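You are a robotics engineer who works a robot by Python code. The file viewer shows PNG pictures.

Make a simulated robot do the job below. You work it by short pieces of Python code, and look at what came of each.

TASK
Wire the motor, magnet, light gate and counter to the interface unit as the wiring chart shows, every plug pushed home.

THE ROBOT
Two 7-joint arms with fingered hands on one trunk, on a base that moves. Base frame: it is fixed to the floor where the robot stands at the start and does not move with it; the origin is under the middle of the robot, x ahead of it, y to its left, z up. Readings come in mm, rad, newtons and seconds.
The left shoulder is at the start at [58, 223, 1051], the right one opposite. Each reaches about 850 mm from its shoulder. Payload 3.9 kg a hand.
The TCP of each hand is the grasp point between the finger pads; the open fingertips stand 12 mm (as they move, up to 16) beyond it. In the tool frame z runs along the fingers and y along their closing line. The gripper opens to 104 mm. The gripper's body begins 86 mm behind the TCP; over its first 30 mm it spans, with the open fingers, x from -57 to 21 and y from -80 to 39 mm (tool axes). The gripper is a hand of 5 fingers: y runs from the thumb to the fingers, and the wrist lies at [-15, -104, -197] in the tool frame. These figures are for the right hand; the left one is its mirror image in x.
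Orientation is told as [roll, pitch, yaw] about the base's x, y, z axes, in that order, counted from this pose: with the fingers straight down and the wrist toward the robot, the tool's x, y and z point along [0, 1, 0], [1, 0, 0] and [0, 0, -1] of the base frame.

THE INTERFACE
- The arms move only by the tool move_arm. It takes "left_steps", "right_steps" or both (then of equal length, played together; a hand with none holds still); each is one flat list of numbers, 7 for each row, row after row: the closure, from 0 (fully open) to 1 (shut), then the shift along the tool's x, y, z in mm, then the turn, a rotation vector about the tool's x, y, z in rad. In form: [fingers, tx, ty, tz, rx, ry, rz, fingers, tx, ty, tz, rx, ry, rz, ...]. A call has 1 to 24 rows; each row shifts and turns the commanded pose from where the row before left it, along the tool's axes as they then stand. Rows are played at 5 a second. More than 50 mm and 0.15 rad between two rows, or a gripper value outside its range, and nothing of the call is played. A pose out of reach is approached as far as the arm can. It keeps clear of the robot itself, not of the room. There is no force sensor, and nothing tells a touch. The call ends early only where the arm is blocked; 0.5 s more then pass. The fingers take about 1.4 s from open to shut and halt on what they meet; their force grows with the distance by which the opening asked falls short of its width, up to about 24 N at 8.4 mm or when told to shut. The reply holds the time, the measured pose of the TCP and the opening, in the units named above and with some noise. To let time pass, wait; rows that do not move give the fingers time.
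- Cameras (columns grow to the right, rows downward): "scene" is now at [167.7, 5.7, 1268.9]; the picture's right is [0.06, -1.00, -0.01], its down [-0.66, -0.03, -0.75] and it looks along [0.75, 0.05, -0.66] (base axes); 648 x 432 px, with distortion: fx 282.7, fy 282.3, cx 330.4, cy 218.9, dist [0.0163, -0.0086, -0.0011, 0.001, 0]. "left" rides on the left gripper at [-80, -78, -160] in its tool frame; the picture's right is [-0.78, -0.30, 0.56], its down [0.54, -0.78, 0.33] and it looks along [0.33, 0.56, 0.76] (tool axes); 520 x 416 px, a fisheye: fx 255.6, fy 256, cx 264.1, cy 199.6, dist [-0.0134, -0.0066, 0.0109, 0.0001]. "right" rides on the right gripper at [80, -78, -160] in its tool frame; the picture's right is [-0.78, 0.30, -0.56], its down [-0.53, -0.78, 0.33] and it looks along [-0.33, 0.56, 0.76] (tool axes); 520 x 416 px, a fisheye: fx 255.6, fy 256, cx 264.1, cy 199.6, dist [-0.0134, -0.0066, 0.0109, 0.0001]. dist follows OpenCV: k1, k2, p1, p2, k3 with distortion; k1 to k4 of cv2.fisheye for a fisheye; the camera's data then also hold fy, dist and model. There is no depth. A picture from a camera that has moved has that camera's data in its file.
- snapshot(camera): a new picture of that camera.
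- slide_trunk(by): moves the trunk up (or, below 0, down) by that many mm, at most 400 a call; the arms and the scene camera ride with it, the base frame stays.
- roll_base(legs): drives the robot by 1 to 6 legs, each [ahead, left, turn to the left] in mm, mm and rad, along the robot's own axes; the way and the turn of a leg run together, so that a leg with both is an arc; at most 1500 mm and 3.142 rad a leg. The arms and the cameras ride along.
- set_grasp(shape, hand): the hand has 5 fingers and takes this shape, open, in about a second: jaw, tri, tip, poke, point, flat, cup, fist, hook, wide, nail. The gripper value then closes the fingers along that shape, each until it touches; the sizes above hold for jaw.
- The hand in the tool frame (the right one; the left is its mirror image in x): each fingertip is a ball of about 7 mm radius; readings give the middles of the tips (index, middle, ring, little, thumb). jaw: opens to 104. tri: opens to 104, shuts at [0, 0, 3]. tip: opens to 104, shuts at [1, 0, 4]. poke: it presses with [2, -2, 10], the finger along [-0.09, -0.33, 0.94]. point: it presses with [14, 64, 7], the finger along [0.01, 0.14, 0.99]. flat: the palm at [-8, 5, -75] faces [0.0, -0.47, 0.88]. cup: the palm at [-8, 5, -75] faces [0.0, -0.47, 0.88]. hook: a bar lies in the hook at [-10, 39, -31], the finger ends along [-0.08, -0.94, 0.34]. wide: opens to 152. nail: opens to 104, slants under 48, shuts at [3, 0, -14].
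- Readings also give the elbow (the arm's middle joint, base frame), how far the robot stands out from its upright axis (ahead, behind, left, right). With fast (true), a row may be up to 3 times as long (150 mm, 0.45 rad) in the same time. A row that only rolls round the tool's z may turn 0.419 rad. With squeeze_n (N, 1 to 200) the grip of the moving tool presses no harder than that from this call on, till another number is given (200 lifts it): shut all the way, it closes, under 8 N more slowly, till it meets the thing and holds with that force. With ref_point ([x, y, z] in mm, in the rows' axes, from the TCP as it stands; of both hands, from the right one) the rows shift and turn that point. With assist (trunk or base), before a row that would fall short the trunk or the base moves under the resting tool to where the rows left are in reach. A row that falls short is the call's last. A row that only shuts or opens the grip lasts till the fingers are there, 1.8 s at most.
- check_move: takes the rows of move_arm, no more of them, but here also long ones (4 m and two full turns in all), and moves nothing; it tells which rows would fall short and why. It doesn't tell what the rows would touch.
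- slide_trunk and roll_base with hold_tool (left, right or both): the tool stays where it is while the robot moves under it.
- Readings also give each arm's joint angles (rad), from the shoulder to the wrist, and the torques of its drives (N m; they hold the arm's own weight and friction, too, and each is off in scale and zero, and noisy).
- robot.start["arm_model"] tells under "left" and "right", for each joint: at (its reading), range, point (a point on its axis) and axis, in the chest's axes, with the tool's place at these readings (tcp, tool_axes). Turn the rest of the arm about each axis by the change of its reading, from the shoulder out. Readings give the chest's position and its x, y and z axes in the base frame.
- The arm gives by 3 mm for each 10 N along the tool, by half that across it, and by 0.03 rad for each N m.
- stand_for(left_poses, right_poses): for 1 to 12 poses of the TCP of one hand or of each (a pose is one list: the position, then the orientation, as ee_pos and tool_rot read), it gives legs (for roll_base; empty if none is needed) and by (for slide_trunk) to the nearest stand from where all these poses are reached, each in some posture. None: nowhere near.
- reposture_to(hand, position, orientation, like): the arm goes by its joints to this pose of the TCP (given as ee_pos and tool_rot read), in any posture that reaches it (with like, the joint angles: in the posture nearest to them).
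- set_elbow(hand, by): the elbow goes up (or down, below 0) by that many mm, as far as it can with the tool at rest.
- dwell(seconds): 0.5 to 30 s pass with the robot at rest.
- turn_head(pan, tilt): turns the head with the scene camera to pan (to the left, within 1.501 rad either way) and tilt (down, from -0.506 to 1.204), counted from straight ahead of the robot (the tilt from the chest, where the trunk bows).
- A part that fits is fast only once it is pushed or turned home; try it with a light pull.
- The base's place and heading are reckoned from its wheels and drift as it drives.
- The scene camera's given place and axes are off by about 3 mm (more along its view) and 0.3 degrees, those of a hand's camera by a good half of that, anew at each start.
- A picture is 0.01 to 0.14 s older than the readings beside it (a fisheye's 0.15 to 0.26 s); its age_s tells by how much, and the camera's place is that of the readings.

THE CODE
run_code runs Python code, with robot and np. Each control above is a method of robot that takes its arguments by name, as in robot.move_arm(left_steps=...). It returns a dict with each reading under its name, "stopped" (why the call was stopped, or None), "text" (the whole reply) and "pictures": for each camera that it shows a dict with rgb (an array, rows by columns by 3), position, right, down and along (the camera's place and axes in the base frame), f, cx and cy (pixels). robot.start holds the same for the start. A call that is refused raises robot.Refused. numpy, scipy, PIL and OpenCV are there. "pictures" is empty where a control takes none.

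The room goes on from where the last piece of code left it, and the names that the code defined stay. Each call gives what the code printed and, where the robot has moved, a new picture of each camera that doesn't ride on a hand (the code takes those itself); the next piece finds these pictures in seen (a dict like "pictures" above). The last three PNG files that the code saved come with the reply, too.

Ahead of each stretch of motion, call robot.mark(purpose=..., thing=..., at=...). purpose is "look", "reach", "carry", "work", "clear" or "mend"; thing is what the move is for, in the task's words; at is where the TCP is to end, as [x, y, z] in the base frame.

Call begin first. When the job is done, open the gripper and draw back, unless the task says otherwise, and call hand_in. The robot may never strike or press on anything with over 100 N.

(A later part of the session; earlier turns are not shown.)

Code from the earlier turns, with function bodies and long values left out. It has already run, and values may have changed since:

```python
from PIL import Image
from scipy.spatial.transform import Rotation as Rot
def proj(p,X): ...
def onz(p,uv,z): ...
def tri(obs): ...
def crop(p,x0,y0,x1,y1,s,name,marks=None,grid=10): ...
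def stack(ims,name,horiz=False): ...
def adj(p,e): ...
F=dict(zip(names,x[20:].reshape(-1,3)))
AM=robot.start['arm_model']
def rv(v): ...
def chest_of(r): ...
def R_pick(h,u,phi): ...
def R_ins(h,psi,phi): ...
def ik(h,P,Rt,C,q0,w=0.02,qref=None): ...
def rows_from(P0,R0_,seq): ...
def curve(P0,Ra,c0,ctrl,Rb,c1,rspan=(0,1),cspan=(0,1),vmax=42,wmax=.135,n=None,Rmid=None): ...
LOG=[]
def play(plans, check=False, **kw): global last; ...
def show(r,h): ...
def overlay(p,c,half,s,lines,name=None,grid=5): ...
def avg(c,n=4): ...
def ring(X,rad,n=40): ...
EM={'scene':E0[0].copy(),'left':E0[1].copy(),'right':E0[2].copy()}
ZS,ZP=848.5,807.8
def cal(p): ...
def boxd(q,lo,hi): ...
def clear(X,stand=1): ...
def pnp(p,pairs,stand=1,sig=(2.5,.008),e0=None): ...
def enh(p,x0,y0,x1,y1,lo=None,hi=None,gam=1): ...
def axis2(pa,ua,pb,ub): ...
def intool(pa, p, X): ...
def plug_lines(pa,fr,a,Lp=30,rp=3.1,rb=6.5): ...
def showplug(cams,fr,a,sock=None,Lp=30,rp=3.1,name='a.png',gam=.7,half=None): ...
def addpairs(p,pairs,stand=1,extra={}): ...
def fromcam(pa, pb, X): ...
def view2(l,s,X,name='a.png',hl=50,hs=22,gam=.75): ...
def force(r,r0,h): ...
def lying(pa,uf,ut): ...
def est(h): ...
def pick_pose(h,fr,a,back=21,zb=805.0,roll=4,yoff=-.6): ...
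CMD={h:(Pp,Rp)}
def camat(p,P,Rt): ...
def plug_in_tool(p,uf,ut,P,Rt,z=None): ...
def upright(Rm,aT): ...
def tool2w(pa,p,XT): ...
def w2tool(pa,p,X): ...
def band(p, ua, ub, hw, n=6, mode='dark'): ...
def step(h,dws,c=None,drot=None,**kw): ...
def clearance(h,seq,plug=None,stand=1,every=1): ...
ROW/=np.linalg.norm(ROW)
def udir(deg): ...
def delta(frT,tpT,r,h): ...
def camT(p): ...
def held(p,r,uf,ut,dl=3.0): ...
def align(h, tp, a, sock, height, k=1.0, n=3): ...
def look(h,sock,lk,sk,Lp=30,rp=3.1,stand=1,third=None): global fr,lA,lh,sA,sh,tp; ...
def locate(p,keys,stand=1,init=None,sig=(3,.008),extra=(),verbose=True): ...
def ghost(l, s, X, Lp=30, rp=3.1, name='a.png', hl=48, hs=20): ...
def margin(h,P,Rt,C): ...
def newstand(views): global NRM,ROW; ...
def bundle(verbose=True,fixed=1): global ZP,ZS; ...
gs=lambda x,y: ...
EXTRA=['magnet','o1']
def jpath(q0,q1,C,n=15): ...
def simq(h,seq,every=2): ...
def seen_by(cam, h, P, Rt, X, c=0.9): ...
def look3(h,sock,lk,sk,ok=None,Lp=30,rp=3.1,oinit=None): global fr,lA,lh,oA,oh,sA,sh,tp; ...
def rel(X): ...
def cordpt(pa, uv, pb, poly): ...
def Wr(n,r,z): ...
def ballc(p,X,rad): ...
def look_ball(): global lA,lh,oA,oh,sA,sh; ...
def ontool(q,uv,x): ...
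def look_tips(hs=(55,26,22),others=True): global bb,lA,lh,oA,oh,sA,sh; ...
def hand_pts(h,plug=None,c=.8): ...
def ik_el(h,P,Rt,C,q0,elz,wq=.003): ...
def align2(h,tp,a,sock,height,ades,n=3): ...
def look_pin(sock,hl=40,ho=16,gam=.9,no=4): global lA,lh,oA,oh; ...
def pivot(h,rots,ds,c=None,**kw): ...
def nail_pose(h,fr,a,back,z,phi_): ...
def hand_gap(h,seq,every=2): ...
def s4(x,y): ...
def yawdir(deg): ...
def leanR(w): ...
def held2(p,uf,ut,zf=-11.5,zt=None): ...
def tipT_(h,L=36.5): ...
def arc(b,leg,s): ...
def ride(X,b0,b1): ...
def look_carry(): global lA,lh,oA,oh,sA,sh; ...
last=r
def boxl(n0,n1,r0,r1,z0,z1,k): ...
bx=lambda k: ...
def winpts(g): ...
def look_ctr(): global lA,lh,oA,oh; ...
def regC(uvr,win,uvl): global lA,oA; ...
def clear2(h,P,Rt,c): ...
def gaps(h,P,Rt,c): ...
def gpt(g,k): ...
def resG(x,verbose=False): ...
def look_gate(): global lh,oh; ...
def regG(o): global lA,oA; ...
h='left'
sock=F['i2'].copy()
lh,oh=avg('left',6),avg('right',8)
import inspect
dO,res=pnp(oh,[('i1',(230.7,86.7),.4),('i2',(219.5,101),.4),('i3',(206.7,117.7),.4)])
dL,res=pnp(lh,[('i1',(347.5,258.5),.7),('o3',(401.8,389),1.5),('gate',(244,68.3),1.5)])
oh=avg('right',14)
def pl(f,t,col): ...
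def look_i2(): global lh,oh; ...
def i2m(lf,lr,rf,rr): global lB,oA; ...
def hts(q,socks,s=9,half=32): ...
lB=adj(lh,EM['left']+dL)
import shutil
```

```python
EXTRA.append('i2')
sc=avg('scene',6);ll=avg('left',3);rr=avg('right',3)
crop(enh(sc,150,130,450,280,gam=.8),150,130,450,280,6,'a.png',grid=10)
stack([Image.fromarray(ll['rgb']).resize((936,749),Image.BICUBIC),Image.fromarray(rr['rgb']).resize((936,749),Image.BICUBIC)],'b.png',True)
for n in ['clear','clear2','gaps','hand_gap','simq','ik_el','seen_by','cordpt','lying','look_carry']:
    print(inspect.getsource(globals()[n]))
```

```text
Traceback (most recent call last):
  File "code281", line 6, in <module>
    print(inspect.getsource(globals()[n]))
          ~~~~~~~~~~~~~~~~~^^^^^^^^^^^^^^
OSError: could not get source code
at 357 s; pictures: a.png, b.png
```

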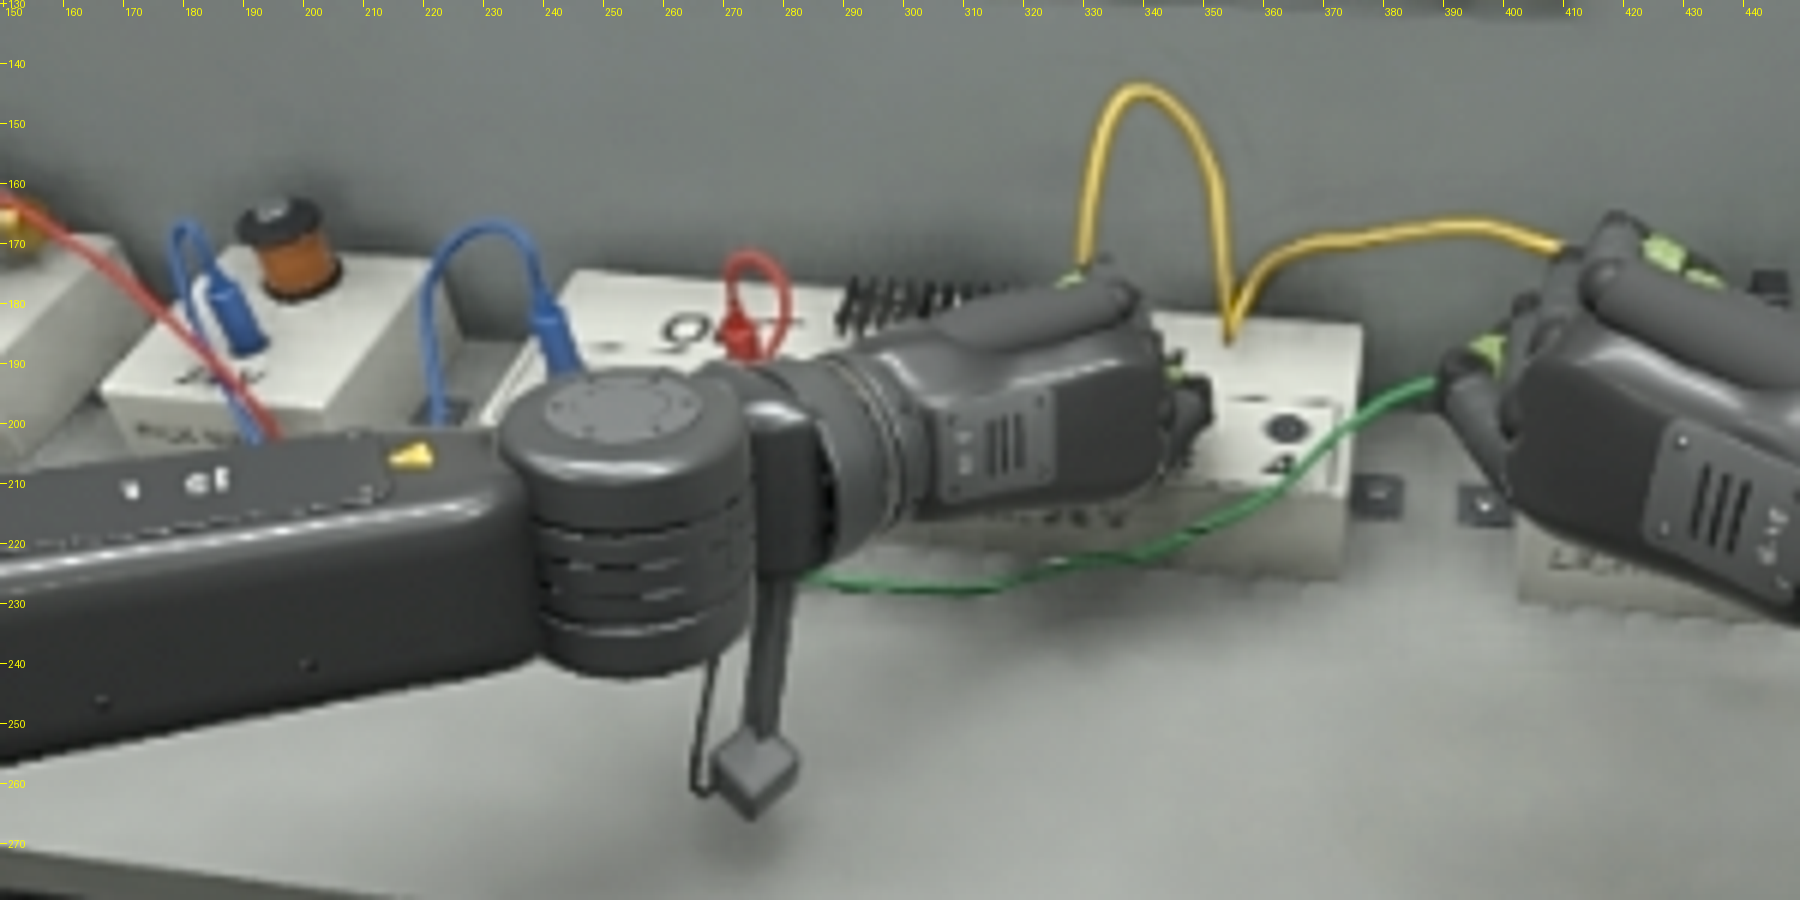

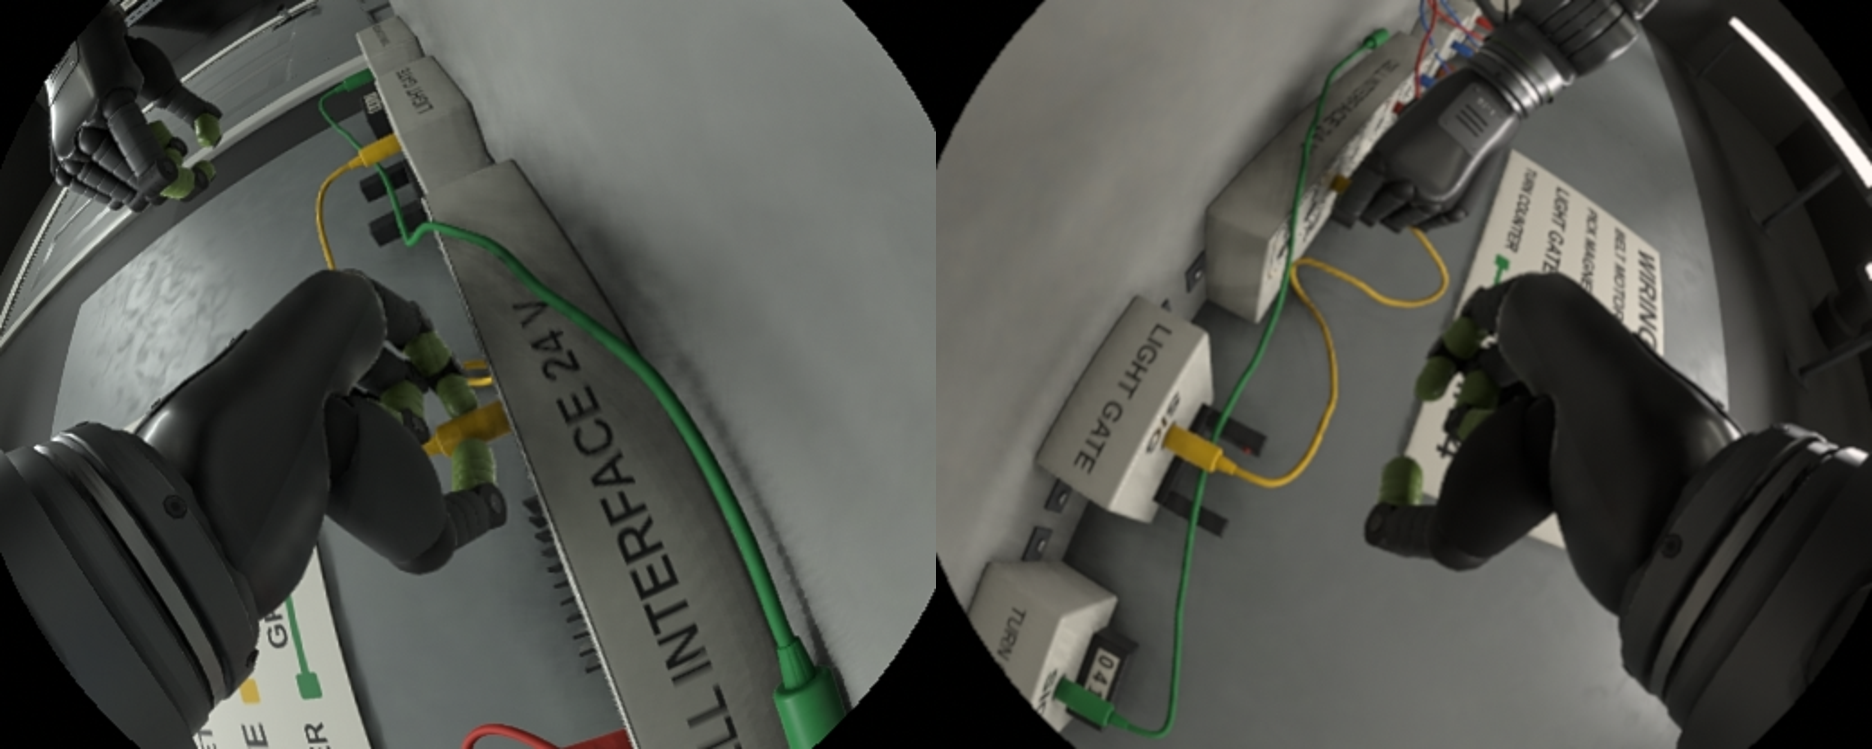

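```python
lC=adj(ll,EM['left']+dL);rC=adj(rr,EM['right']+dO)
def green(p):
    a=p['rgb'].astype(float);g=a[...,1]-.5*(a[...,0]+a[...,2]);return (a[...,1]-a[...,0]>22)&(a[...,1]>a[...,2]+8)
mL=green(ll);mR=green(rr)
stack([Image.fromarray((mL*255).astype(np.uint8)).convert('RGB').resize((936,749)),Image.fromarray((mR*255).astype(np.uint8)).convert('RGB').resize((936,749))],'b.png',True)
stack([crop(enh(ll,380,300,500,416,gam=.8),380,300,500,416,7,None),crop(enh(rr,200,0,290,70,gam=.8),200,0,290,70,11,None,grid=5)],'a.png',True)
```

```text
at 357 s; pictures: b.png, a.png
```

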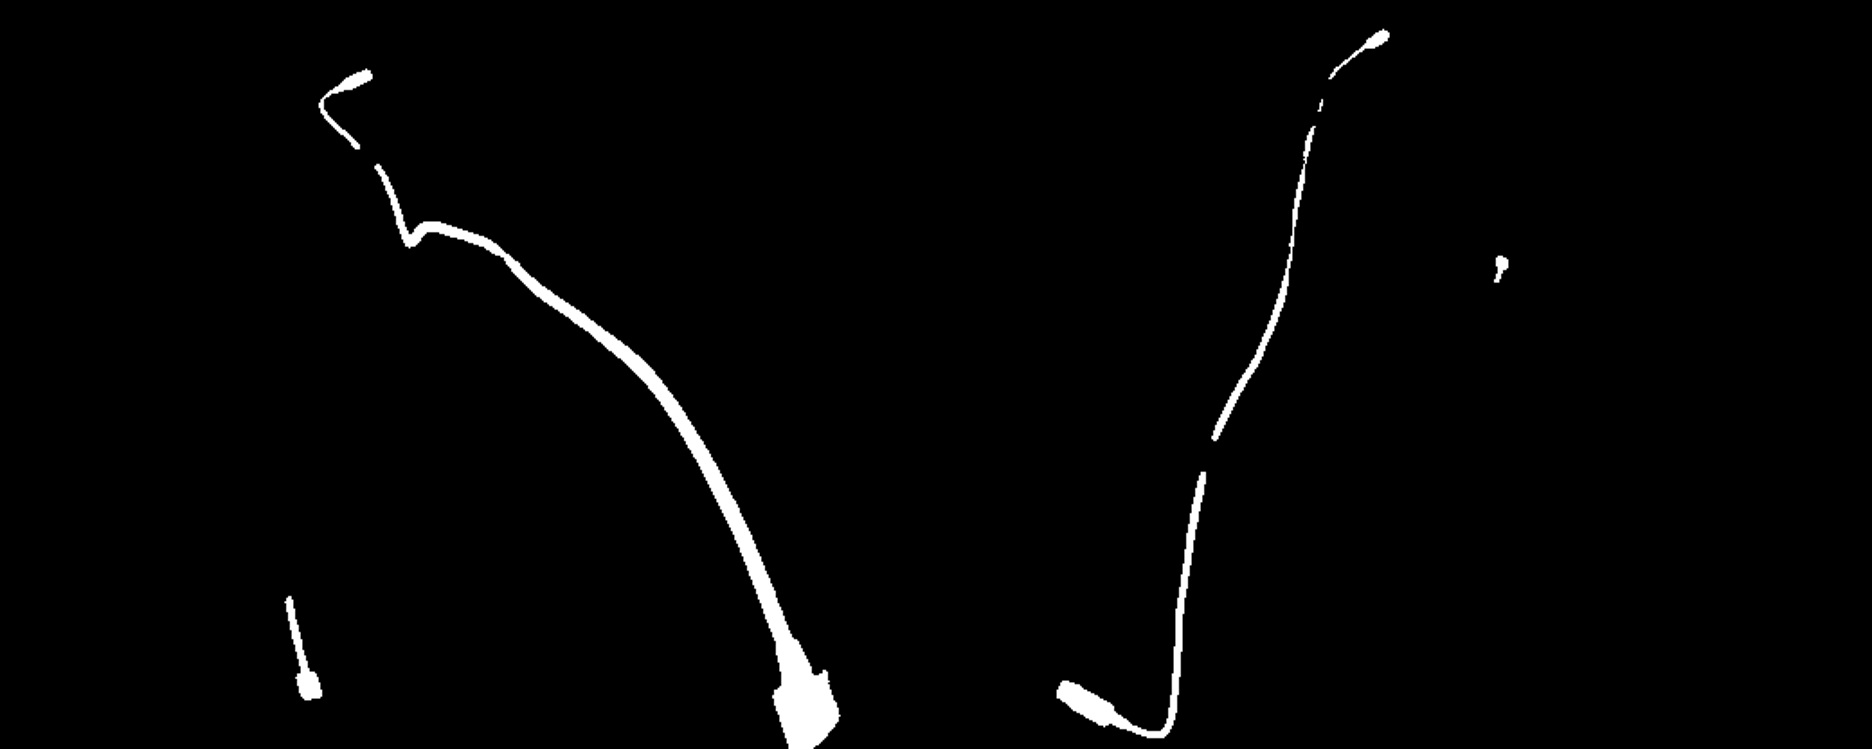

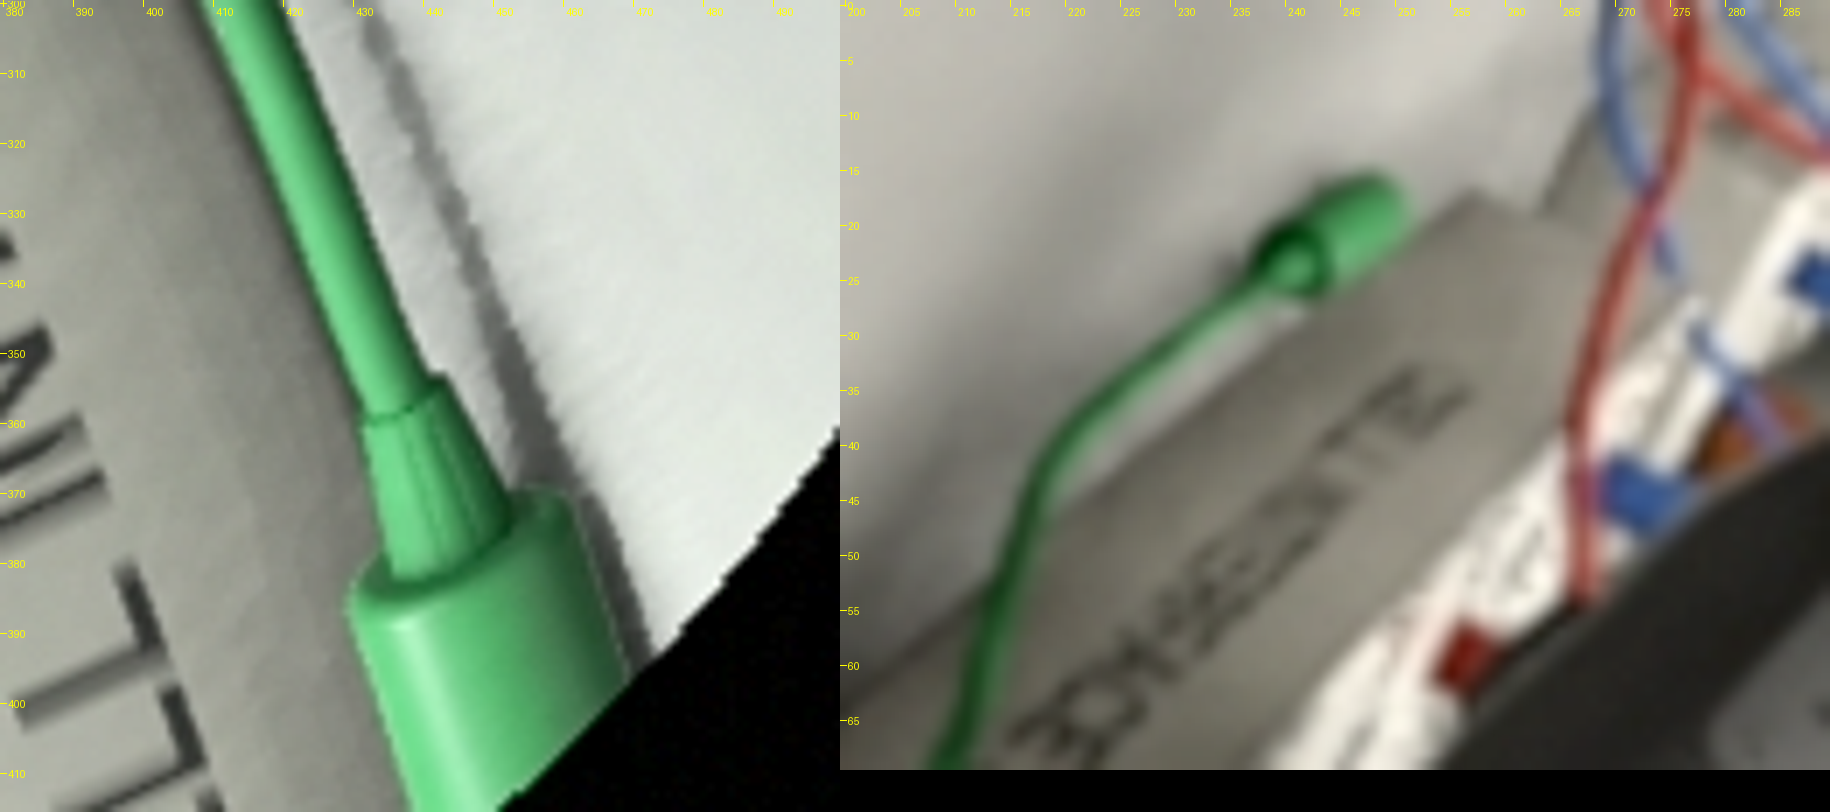

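```python
gr,res=tri([(lC,(444,377.5)),(rC,(240.5,23.3))]);print('rear',rel(gr),res,rel(onz(lC,(444,377.5),ZP)),rel(onz(rC,(240.5,23.3),ZP)),rel(onz(rC,(247.5,19),ZP)))
polyR=[(240,24),(230,31),(222,37.5),(218,43),(214,55),(210,70)]+[((x-936)/1.8,y/1.8) for x,y in [(1305,165),(1296,215),(1290,260),(1278,310),(1258,357),(1235,397),(1214,437),(1203,475),(1190,540),(1180,610),(1174,700)]]
for uv in [(790,640),(745,540),(700,450),(650,372),(600,330),(540,292),(490,244),(430,227),(410,243),(390,190)]:
    X,e=cordpt(lC,(uv[0]/1.8-.2,uv[1]/1.8-.2),rC,polyR);print(uv,rel(X),round(e,1))
sC=cal(sc)
for uv in [(283,225.5),(300,227.5),(315,227.5),(325,223.5),(340,221.5),(355,215),(365,207),(372,200),(385,193)]:
    X,e=cordpt(sC,uv,rC,polyR);print(uv,rel(X),round(e,1))
```

```text
rear [-63.97  20.28 808.3 ] [array([-1.3,  0.9]), array([-0.3, -0.2])] [-60.32  21.75 806.6 ] [-59.74  28.83 806.6 ] [-57.69  61.01 806.6 ]
(790, 640) [-53.89  13.41 803.54] 0.0
(745, 540) [-57.72 -15.36 805.61] 0.0
(700, 450) [-60.15 -39.42 806.77] 0.3
(650, 372) [-71.7  -58.13 811.8 ] 1.2
(600, 330) [-67.26 -75.36 816.26] 0.0
(540, 292) [-59.59 -98.63 824.17] 0.0
(490, 244) [ -64.62 -118.92  831.21] 0.1
(430, 227) [ -44.73 -160.42  847.97] 0.1
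(410, 243) [ -13.43 -191.89  862.68] 0.0
(390, 190) [  21.83 -292.57  870.37] 0.1
(283, 225.5) [-64.51   5.37 809.64] 0.0
(300, 227.5) [-66.28 -35.41 810.38] 0.0
(315, 227.5) [-65.61 -70.38 814.42] 0.2
(325, 223.5) [-57.43 -92.05 821.81] 0.1
(340, 221.5) [ -59.26 -126.3   834.18] 0.1
(355, 215) [ -47.47 -157.44  846.35] 0.2
(365, 207) [ -29.35 -176.98  855.67] 0.3
(372, 200) [ -11.63 -190.46  862.09] 0.3
(385, 193) [   7.43 -217.18  869.08] 0.3
at 357 s; pictures: none, as the robot has not moved
```

```python
import collections
tab=[]
for r_ in LOG:
    for hh in ('left','right'):
        try: tab.append((round(r_[hh+'_grip_width']),hh,r_[hh+'_fingertips'],r_['time']))
        except Exception: pass
seenw=set()
for w,hh,t,tm in sorted(tab,key=lambda x:x[0]):
    if w>13 and (w//3) not in seenw: seenw.add(w//3);print(w,hh,t,tm)
C=chest_of(last);print(C)
for yaw in (0,15):
    u=rv([0,0,np.radians(yaw)])@ROW
    Rp=R_pick('right',u,np.radians(85));P=Wr(-104,36,800)
    q,e,el=ik_el('right',P,Rp,C,np.array(last['right_joint angles']),1000);print(yaw,q,e,el)
    print(robot.check_move(right_steps=[float(x) for x in rows_from(*CMD['right'],[(Wr(-104,-60,900),CMD['right'][1]@rv(.5*Rot.from_matrix(CMD['right'][1].T@Rp).as_rotvec()),.2),(P+[0,0,60],Rp,0),(P,Rp,0)]).ravel()])['text'])
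```

```text
14 left [[-1.5, 11.8, 2.6], [7.3, -2.8, -54.0], [24.4, -5.7, -62.2], [37.1, -7.2, -68.6], [0.1, -12.7, 3.1]] 63.2
15 right [[3.8, 12.4, -14.4], [-8.5, -3.9, -47.2], [-25.3, -7.4, -55.2], [-35.9, -8.4, -61.9], [3.0, -15.8, -16.2]] 163.3
20 left [[-0.4, 17.4, 3.8], [8.7, -3.8, -46.6], [25.9, -6.9, -54.4], [35.9, -7.6, -62.5], [-1.4, -17.2, 3.3]] 13.3
21 left [[-0.9, 12.8, 2.5], [8.2, -3.8, -55.9], [24.3, -5.8, -63.0], [36.2, -7.5, -68.0], [-2.0, -12.9, 1.3]] 62.3
24 left [[-1.6, 18.1, -13.8], [9.1, -4.0, -46.3], [24.7, -6.6, -55.3], [35.8, -8.7, -60.8], [-2.5, -18.8, -14.8]] 271.4
27 left [[-0.1, 19.9, 4.3], [7.6, -3.6, -48.2], [24.8, -7.5, -56.0], [37.3, -7.3, -62.8], [-0.9, -20.9, 3.1]] 25.0
31 left [[-0.7, 22.5, 4.1], [8.1, -3.6, -47.7], [25.6, -7.1, -55.7], [36.9, -7.5, -62.4], [0.2, -23.2, 2.0]] 33.2
40 left [[-1.8, 27.1, -14.1], [9.3, -3.6, -47.0], [24.6, -6.7, -55.7], [35.8, -7.9, -62.0], [-1.7, -28.0, -14.5]] 310.1
57 left [[0.3, 35.4, -7.1], [8.7, -4.1, -48.3], [25.2, -7.1, -55.1], [36.2, -7.9, -62.1], [-0.3, -35.2, -7.4]] 303.0
94 right [[0.5, 58.5, 3.7], [-9.4, -4.3, -46.5], [-24.2, -7.8, -55.1], [-36.8, -8.2, -61.6], [0.4, -59.3, 2.3]] 191.3
97 left [[-0.5, 60.1, 1.0], [9.4, -3.7, -47.3], [25.7, -8.3, -55.2], [35.8, -7.9, -62.2], [0.3, -59.4, 1.5]] 53.6
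100 left [[-1.6, 54.6, 3.4], [9.4, -3.7, -47.3], [25.7, -8.3, -55.2], [35.8, -7.9, -62.2], [0.3, -59.4, 1.5]] 51.9
103 right [[6.8, 58.3, 3.2], [-10.6, 59.4, 4.9], [-28.6, 58.3, 0.6], [-42.8, 57.6, -18.8], [0.0, -58.9, 1.8]] 12.1
(array([ 174.8, -206.8, 1060.4]), array([[ 0.99, -0.01,  0.16],
       [ 0.01,  1.  ,  0.  ],
       [-0.16, -0.  ,  0.99]]))
0 [ 1.57 -0.39 -1.57  0.95  0.79 -1.27  1.43] 17.572380448809856 [ 503.91 -284.35 1006.89]
right hand would fall short: row 1, 2, 3 (row 1: the arm would meet the other arm; short by 45.0 mm and 0.192 rad; no clear posture reaches the last pose from here; it does with the base 0.0 mm ahead and 100.0 to the left; with assist the robot looks for a place from which the rows are in reach)
right fingertips at the last pose, as now bent (base frame): [[718.0, 72.0, 814.0], [695.0, 58.0, 847.0], [692.0, 40.0, 854.0], [692.0, 27.0, 859.0], [676.0, 70.0, 816.0]]
15 [ 1.57 -0.39 -1.55  0.89  0.87 -1.13  1.13] 4.283758007597157 [ 503.96 -284.35 1007.21]
right hand would fall short: row 1, 2, 3 (row 1: the arm would meet the other arm; short by 45.0 mm and 0.192 rad; the last pose is in reach with the trunk moved by -100.0 mm; with assist the robot looks for a place from which the rows are in reach)
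right fingertips at the last pose, as now bent (base frame): [[717.0, 77.0, 814.0], [698.0, 58.0, 847.0], [700.0, 39.0, 854.0], [703.0, 27.0, 859.0], [677.0, 64.0, 816.0]]
at 357 s; pictures: scene
```

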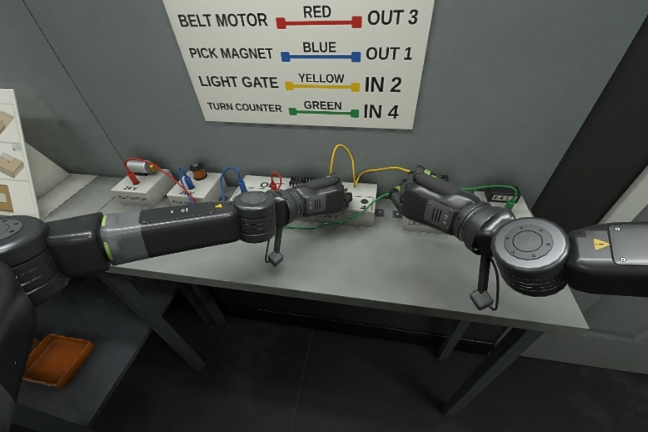

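```python
d2=np.radians
for dy in (140,190,240):
    C2=(C[0]+[-5,dy,0],C[1]);print('dy',dy)
    q=np.array(last['right_joint angles'])
    for nm,P,Rt in [('rake',Wr(-104,36,805),R_pick('right',ROW,d2(85))),('pick',Wr(-104,30,792),R_pick('right',rv([0,0,d2(15)])@ROW,d2(85))),('ins',F['i4']+[15,0,38],R_ins('right',d2(0),d2(76))),('ins2',F['i4']+[15,0,15],R_ins('right',d2(0),d2(72)))]:
        q2,e,er,mg,el,wr=ik('right',P,Rt,C2,q);print(nm,q2,round(e,1),round(mg,2),el.round(0))
    q2,e,er,mg,el,wr=ik('left',Wr(-12,-18,945),R_ins('left',d2(-15),d2(78)),C2,np.array(last['left_joint angles']));print('Lcam',q2,round(e,1),round(mg,2),el.round(0))
print(AM['right']['range'].T)
PL0,RL0=CMD['left'];PL1=np.array([712,35,955.]);RL1=R_ins('left',d2(-15),d2(78))
seqL=[(PL0,RL0,.78),(PL0,RL0,.78)]+curve(PL0,RL0,.78,[PL0-RL0[:,2]*70,PL0-RL0[:,2]*110+[0,10,30],PL1],RL1,.74,rspan=(.3,1))
clearance('left',seqL);print(hand_gap('left',seqL));print(play({'left':(PL0,RL0,seqL)},check=True))
```

```text
dy 140
rake [ 1.6  -0.01 -1.58  1.41  0.81 -1.36  1.48] 0.0 0.39 [ 533. -265. 1012.]
pick [ 1.52  0.07 -1.5   1.45  0.8  -1.22  1.17] 0.0 0.48 [ 529. -292.  985.]
ins [ 1.06  0.58 -0.95  1.69  0.56 -0.48 -0.96] 0.0 0.82 [ 438. -455.  887.]
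ins2 [ 1.05  0.57 -0.97  1.66  0.63 -0.49 -0.98] 0.0 0.86 [ 438. -452.  885.]
Lcam [ 1.27  0.8  -1.11  1.75 -1.64  0.34  1.48] 0.0 0.76 [424. 381. 956.]
dy 190
rake [ 1.61  0.14 -1.59  1.56  0.82 -1.35  1.48] 0.0 0.55 [ 533. -265. 1013.]
pick [ 1.5   0.22 -1.48  1.58  0.81 -1.22  1.15] 0.0 0.62 [ 524. -291.  981.]
ins [ 1.06  0.71 -0.96  1.7   0.74 -0.4  -1.06] 0.0 0.81 [ 419. -440.  903.]
ins2 [ 1.06  0.7  -0.97  1.67  0.81 -0.42 -1.1 ] 0.0 0.84 [ 420. -437.  900.]
Lcam [ 1.26  0.68 -1.09  1.75  1.18 -0.39 -1.38] 0.0 0.77 [447. 399. 942.]
dy 240
rake [ 1.6   0.29 -1.57  1.69  0.81 -1.35  1.46] 0.0 0.66 [ 525. -263. 1011.]
pick [ 1.48  0.37 -1.45  1.69  0.81 -1.21  1.1 ] 0.0 0.77 [ 512. -287.  977.]
ins [ 1.13  0.86 -1.06  1.69  0.96 -0.27 -1.18] 0.0 0.82 [ 402. -425.  933.]
ins2 [ 1.11  0.84 -1.06  1.66  1.05 -0.31 -1.25] 0.0 0.85 [ 404. -421.  928.]
Lcam [ 1.26  0.54 -1.09  1.72  0.95 -0.44 -1.21] 0.0 0.8 [467. 411. 930.]
[[-1.15 -0.4  -2.57  0.03 -2.86 -2.01 -3.  ]
 [ 2.97  2.57  2.57  2.51  2.86  2.01  3.  ]]
0 [825. -56. 866.] 0.78 [(-5.2, 'dipM', 'plugi2'), (0.1, 'dipR', 'plugi2'), (3.3, 'tipT', 'plugi2')]
1 [825. -56. 866.] 0.78 [(-5.2, 'dipM', 'plugi2'), (0.1, 'dipR', 'plugi2'), (3.3, 'tipT', 'plugi2')]
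2 [810. -57. 871.] 0.78 [(6.3, 'tipT', 'plugi2'), (6.7, 'tipI', 'plugi2'), (9.7, 'dipM', 'plugi2')]
3 [778. -56. 887.] 0.77 [(31.2, 'cam', 'table'), (32.3, 'tipI', 'plugi2'), (32.4, 'ipT', 'iface')]
4 [749. -48. 906.] 0.76 [(48.7, 'cam', 'table'), (60.0, 'ipT', 'iface'), (61.4, 'tipI', 'plugi2')]
5 [729. -28. 927.] 0.75 [(65.3, 'cam', 'table'), (84.9, 'ipT', 'iface'), (87.7, 'tipI', 'plugi2')]
6 [717.   2. 943.] 0.75 [(76.5, 'cam', 'table'), (90.8, 'ipT', 'plugo3'), (102.9, 'tipT', 'plugo3')]
7 [713.  25. 952.] 0.74 [(81.6, 'cam', 'table'), (93.9, 'ipT', 'plugo3'), (102.3, 'tipT', 'plugo3')]
8 [712.  35. 955.] 0.74 [(83.3, 'cam', 'table'), (95.3, 'ipT', 'plugo3'), (103.0, 'tipT', 'plugo3')]
[104, 98, 86, 142, 179]
every row is in reach
left fingertips at the last pose, as now bent (base frame): [[695.0, 29.0, 956.0], [658.0, 51.0, 977.0], [656.0, 54.0, 995.0], [653.0, 55.0, 1008.0], [700.0, 51.0, 958.0]]
at 357 s; pictures: scene
```

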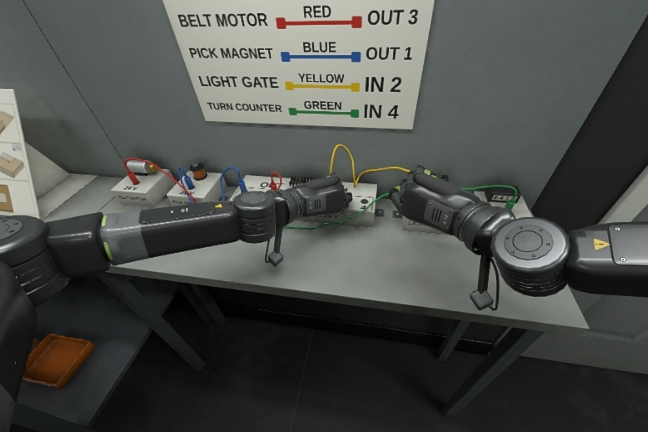

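```python
PL1=np.array([712,52,955.]);PLa=PL0+[-1.5,0,0]
seqL=[(PLa,RL0,.78),(PLa,RL0,.78)]+curve(PLa,RL0,.78,[PLa-RL0[:,2]*70,PLa-RL0[:,2]*110+[0,10,30],PL1],RL1,.74,rspan=(.3,1))
robot.mark(purpose='clear',thing='yellow plug in IN 2',at=[float(x) for x in PL1])
r=play({'left':(PL0,RL0,seqL)});CMD['left']=(PL1,RL1);show(r,'left')
rr_i2=avg('right',10)
b0=np.array(r['base']) if 'base' in r else None
print([k for k in r.keys()])
robot.mark(purpose='reach',thing='last green plug',at=[float(x) for x in Wr(-104,36,830)])
r=robot.roll_base(legs=[[-6,170,0]]);last=r;LOG.append(r);print(r['text'])
sc=avg('scene',8);ll=avg('left',4);rr=avg('right',4)
crop(enh(sc,150,130,480,290,gam=.8),150,130,480,290,5.8,'a.png',grid=10)
stack([Image.fromarray(ll['rgb']).resize((936,749),Image.BICUBIC),Image.fromarray(rr['rgb']).resize((936,749),Image.BICUBIC)],'b.png',True)
crop(enh(rr_i2,190,70,270,140,gam=.8),190,70,270,140,13,'c.png',grid=5)
```

```text
t 360.0 left pos [710.3, 50.6, 956.3] rot [1.355, 0.002, -1.829] w 26.4 tips [-1.3, 21.1, -14.0] [-2.3, -21.8, -14.5] 
 q [2.042, 1.374, -2.053, 1.936, -0.003, 0.367, 0.058] tau [8.18, -3.28, 4.6, -0.15, 0.51, -0.14, -0.17] el [284.7, 335.6, 1069.8] chest [172.8, -206.0, 1059.6]
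['stopped', 'text', 'time', 'left_ee_pos', 'left_tool_rot', 'left_grip_width', 'left_shape', 'left_fingertips', 'left_joint angles', 'left_joint torques', 'left_elbow', 'right_ee_pos', 'right_tool_rot', 'right_grip_width', 'right_shape', 'right_fingertips', 'right_joint angles', 'right_joint torques', 'right_elbow', "left joints allow a turn about the tool's z of", 'trunk travel left (down, up)', 'robot x, y, heading', 'stands out', 'chest position', 'chest axes', 'head pan, tilt', 'pictures']
time: 361.9
left_ee_pos: [703.0, 224.4, 955.3]
left_tool_rot: [1.355, -0.001, -1.826]
left_grip_width: 26.4
left_shape: nail
left_fingertips: [[-1.3, 21.1, -14.0], [7.4, -3.7, -46.6], [25.0, -6.7, -55.8], [35.8, -8.6, -61.6], [-2.3, -21.8, -14.5]]
left_joint angles: [2.046, 1.375, -2.054, 1.934, -0.005, 0.37, 0.059]
left_joint torques: [8.34, -3.82, 4.51, -0.2, 0.52, -0.13, -0.07]
left_elbow: [281.6, 506.9, 1072.4]
right_ee_pos: [746.4, -70.7, 950.1]
right_tool_rot: [-1.36, 0.004, 1.571]
right_grip_width: 27.2
right_shape: nail
right_fingertips: [[1.7, 20.6, -12.5], [-8.7, -4.0, -47.2], [-25.2, -6.5, -56.5], [-36.4, -7.7, -61.4], [2.2, -20.9, -14.8]]
right_joint angles: [2.084, 0.627, -2.159, 2.049, -0.213, -0.693, 0.649]
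right_joint torques: [14.67, -0.68, 6.58, -1.16, -0.7, -0.7, 0.05]
right_elbow: [468.5, -434.3, 1138.3]
trunk travel left (down, up): [-179.0, 213.0]
robot x, y, heading: [148.8, -37.5, 0.009]
stands out: [594.0, 422.0, 612.0, 475.0]
chest position: [166.4, -33.8, 1061.1]
chest axes: [[0.9867, 0.0064, -0.1626], [-0.0068, 1.0, -0.002], [0.1626, 0.003, 0.9867]]
head pan, tilt: [0.222, 0.599]
at 362 s; pictures: scene, a.png, b.png, c.png
```

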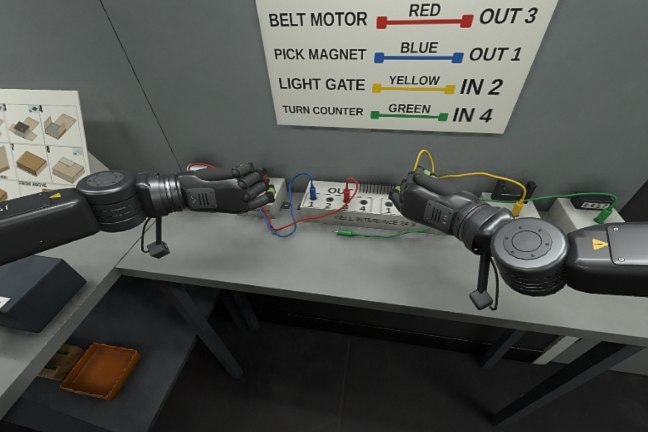

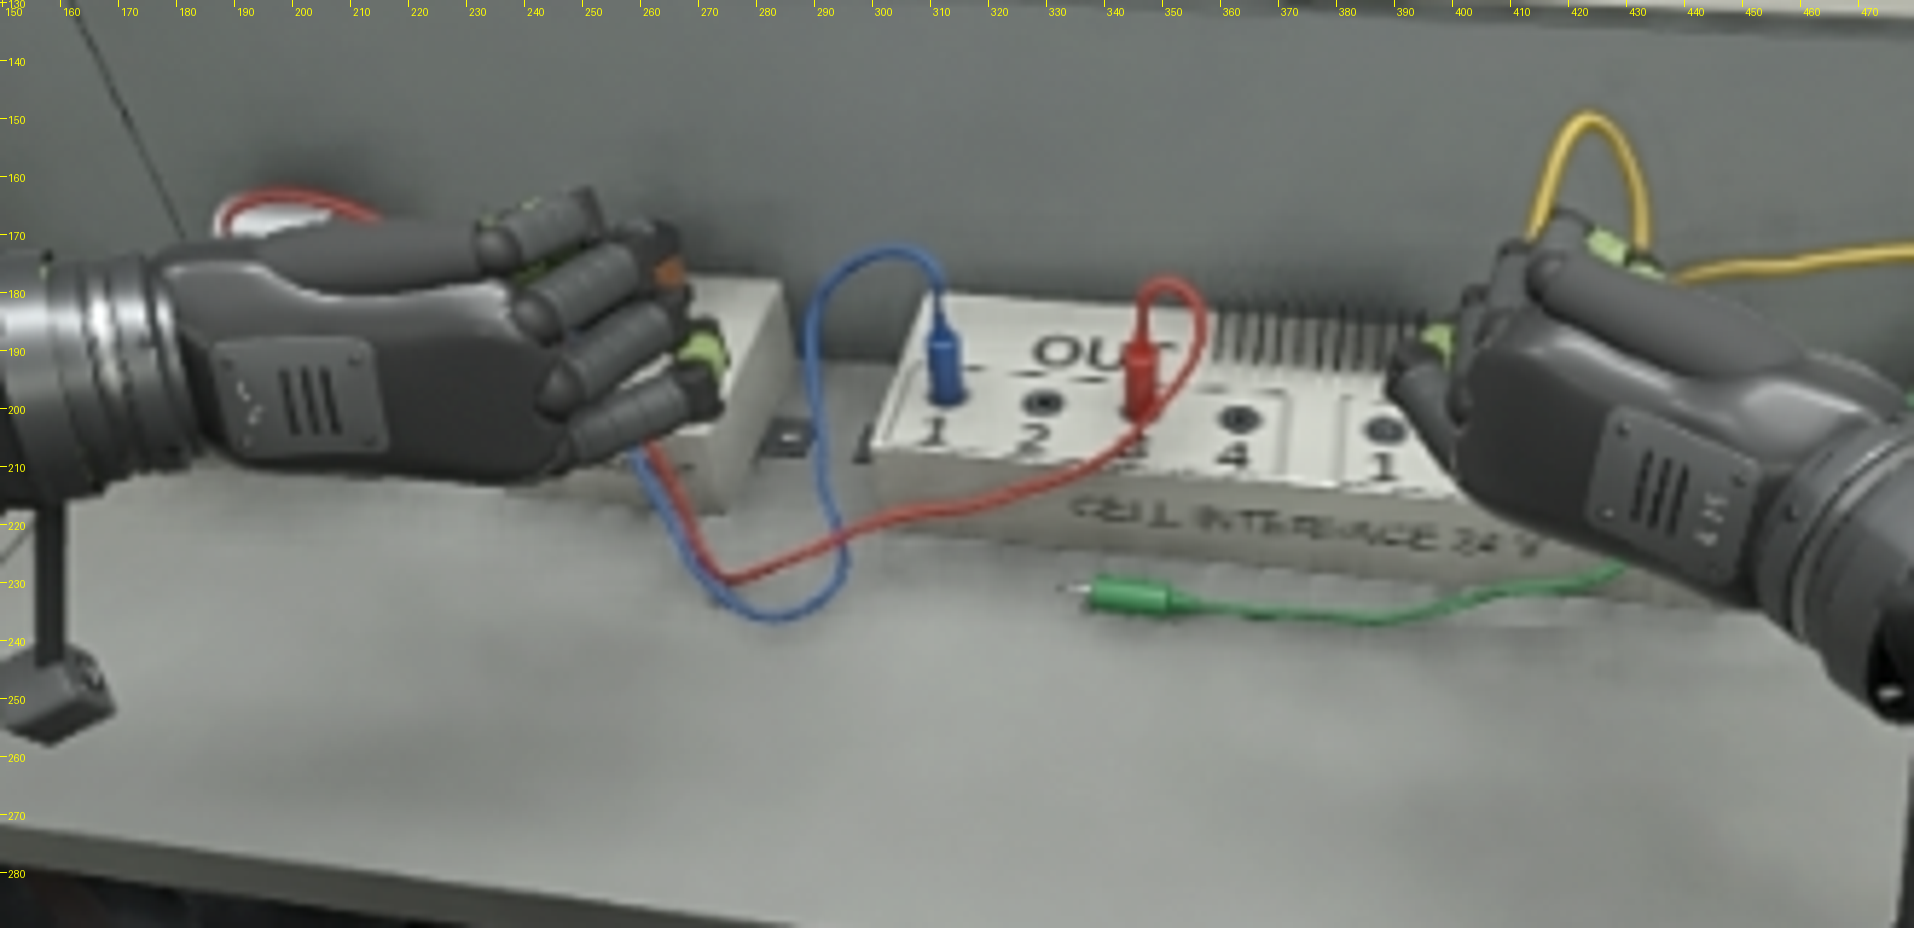

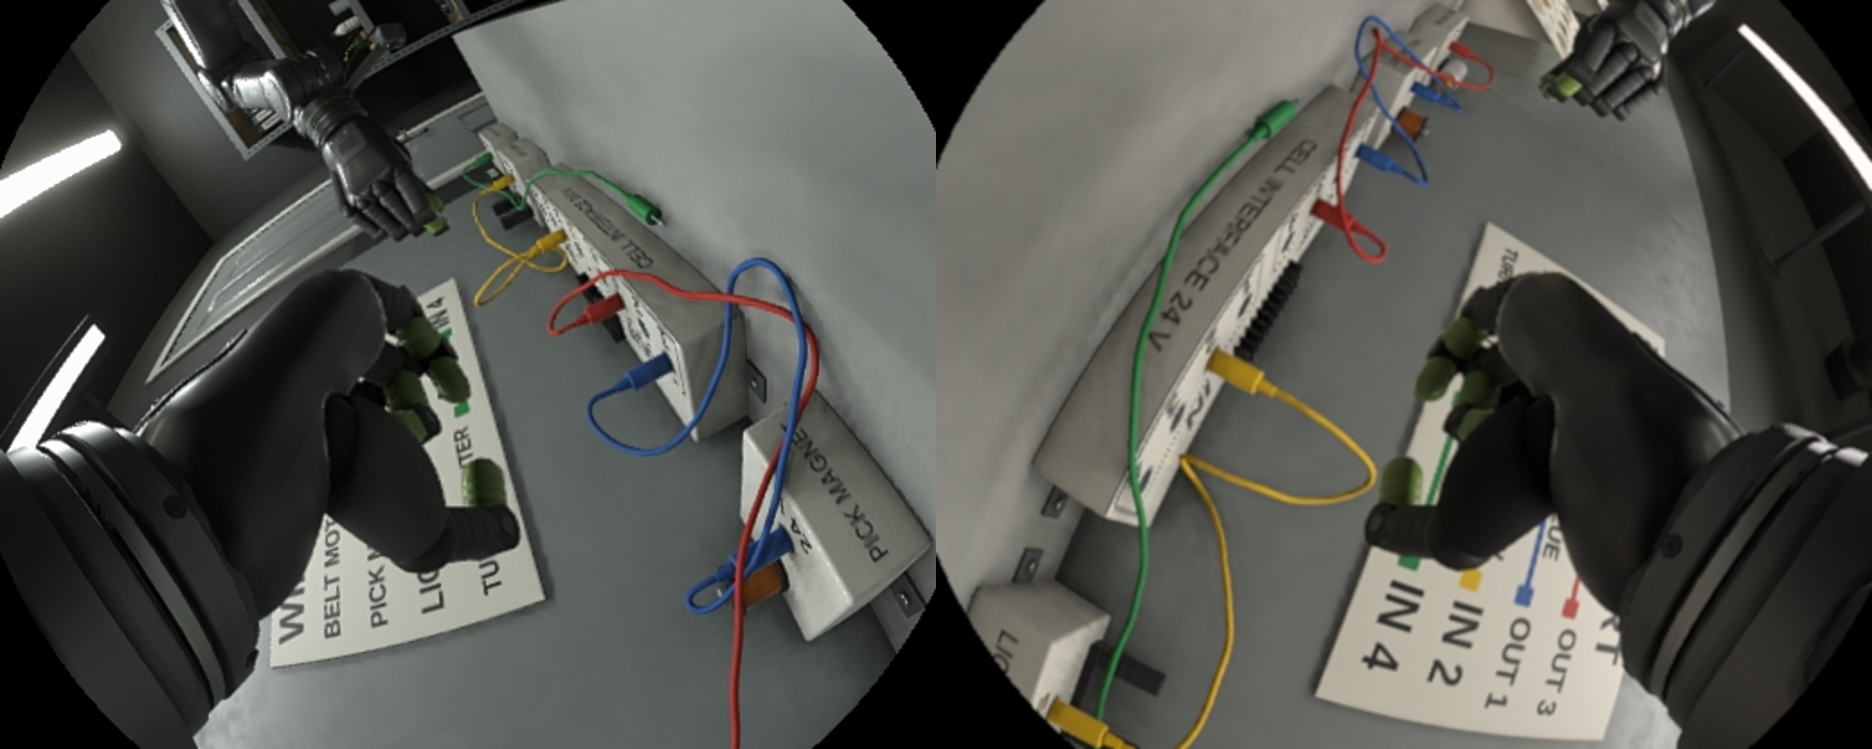

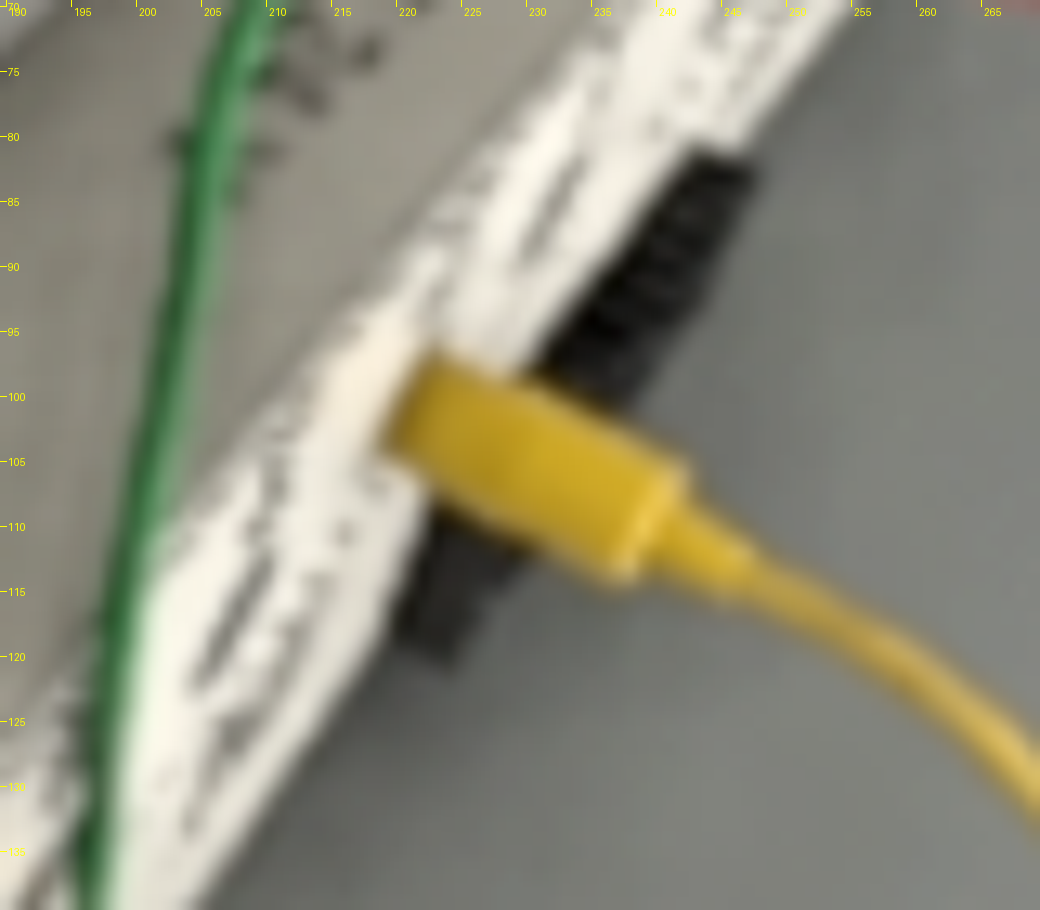

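```python
sA=cal(sc);print(proj(sA,[F[k] for k in('o2','o4','i1','scr1')]))
pa,pairs=locate(sc,['o2','o4','i1'],init=[('o2',(329.3,198.6),.5),('o4',(362.7,201.6),.5),('i1',(388,203.5),.5)],sig=(8,.015))
lA=cal(ll);rA=cal(rr)
ln=[(ring(F[k]+[0,0,z],6.2),(0,255,0)) for k in ('o1','o3','i2','magnet') for z in (0,30)]+[(ring(F[k],8.2),(255,0,255)) for k in ('o2','o4','i1','i3','i4')]
stack([overlay(enh(lA,290,110,400,220,gam=.8),(345,170),60,8,ln),overlay(enh(rA,100,90,260,280,gam=.8),(175,185),95,5,ln)],'a.png',True)
```

```text
[[330.04 199.12]
 [363.95 201.91]
 [389.13 203.96]
 [286.03 204.53]]
scene d [ 0.62  0.15 -1.64  0.46  1.04  3.74] {'o2': [-0.0, -0.0], 'o4': [0.0, 0.0]}
at 362 s; pictures: a.png
```

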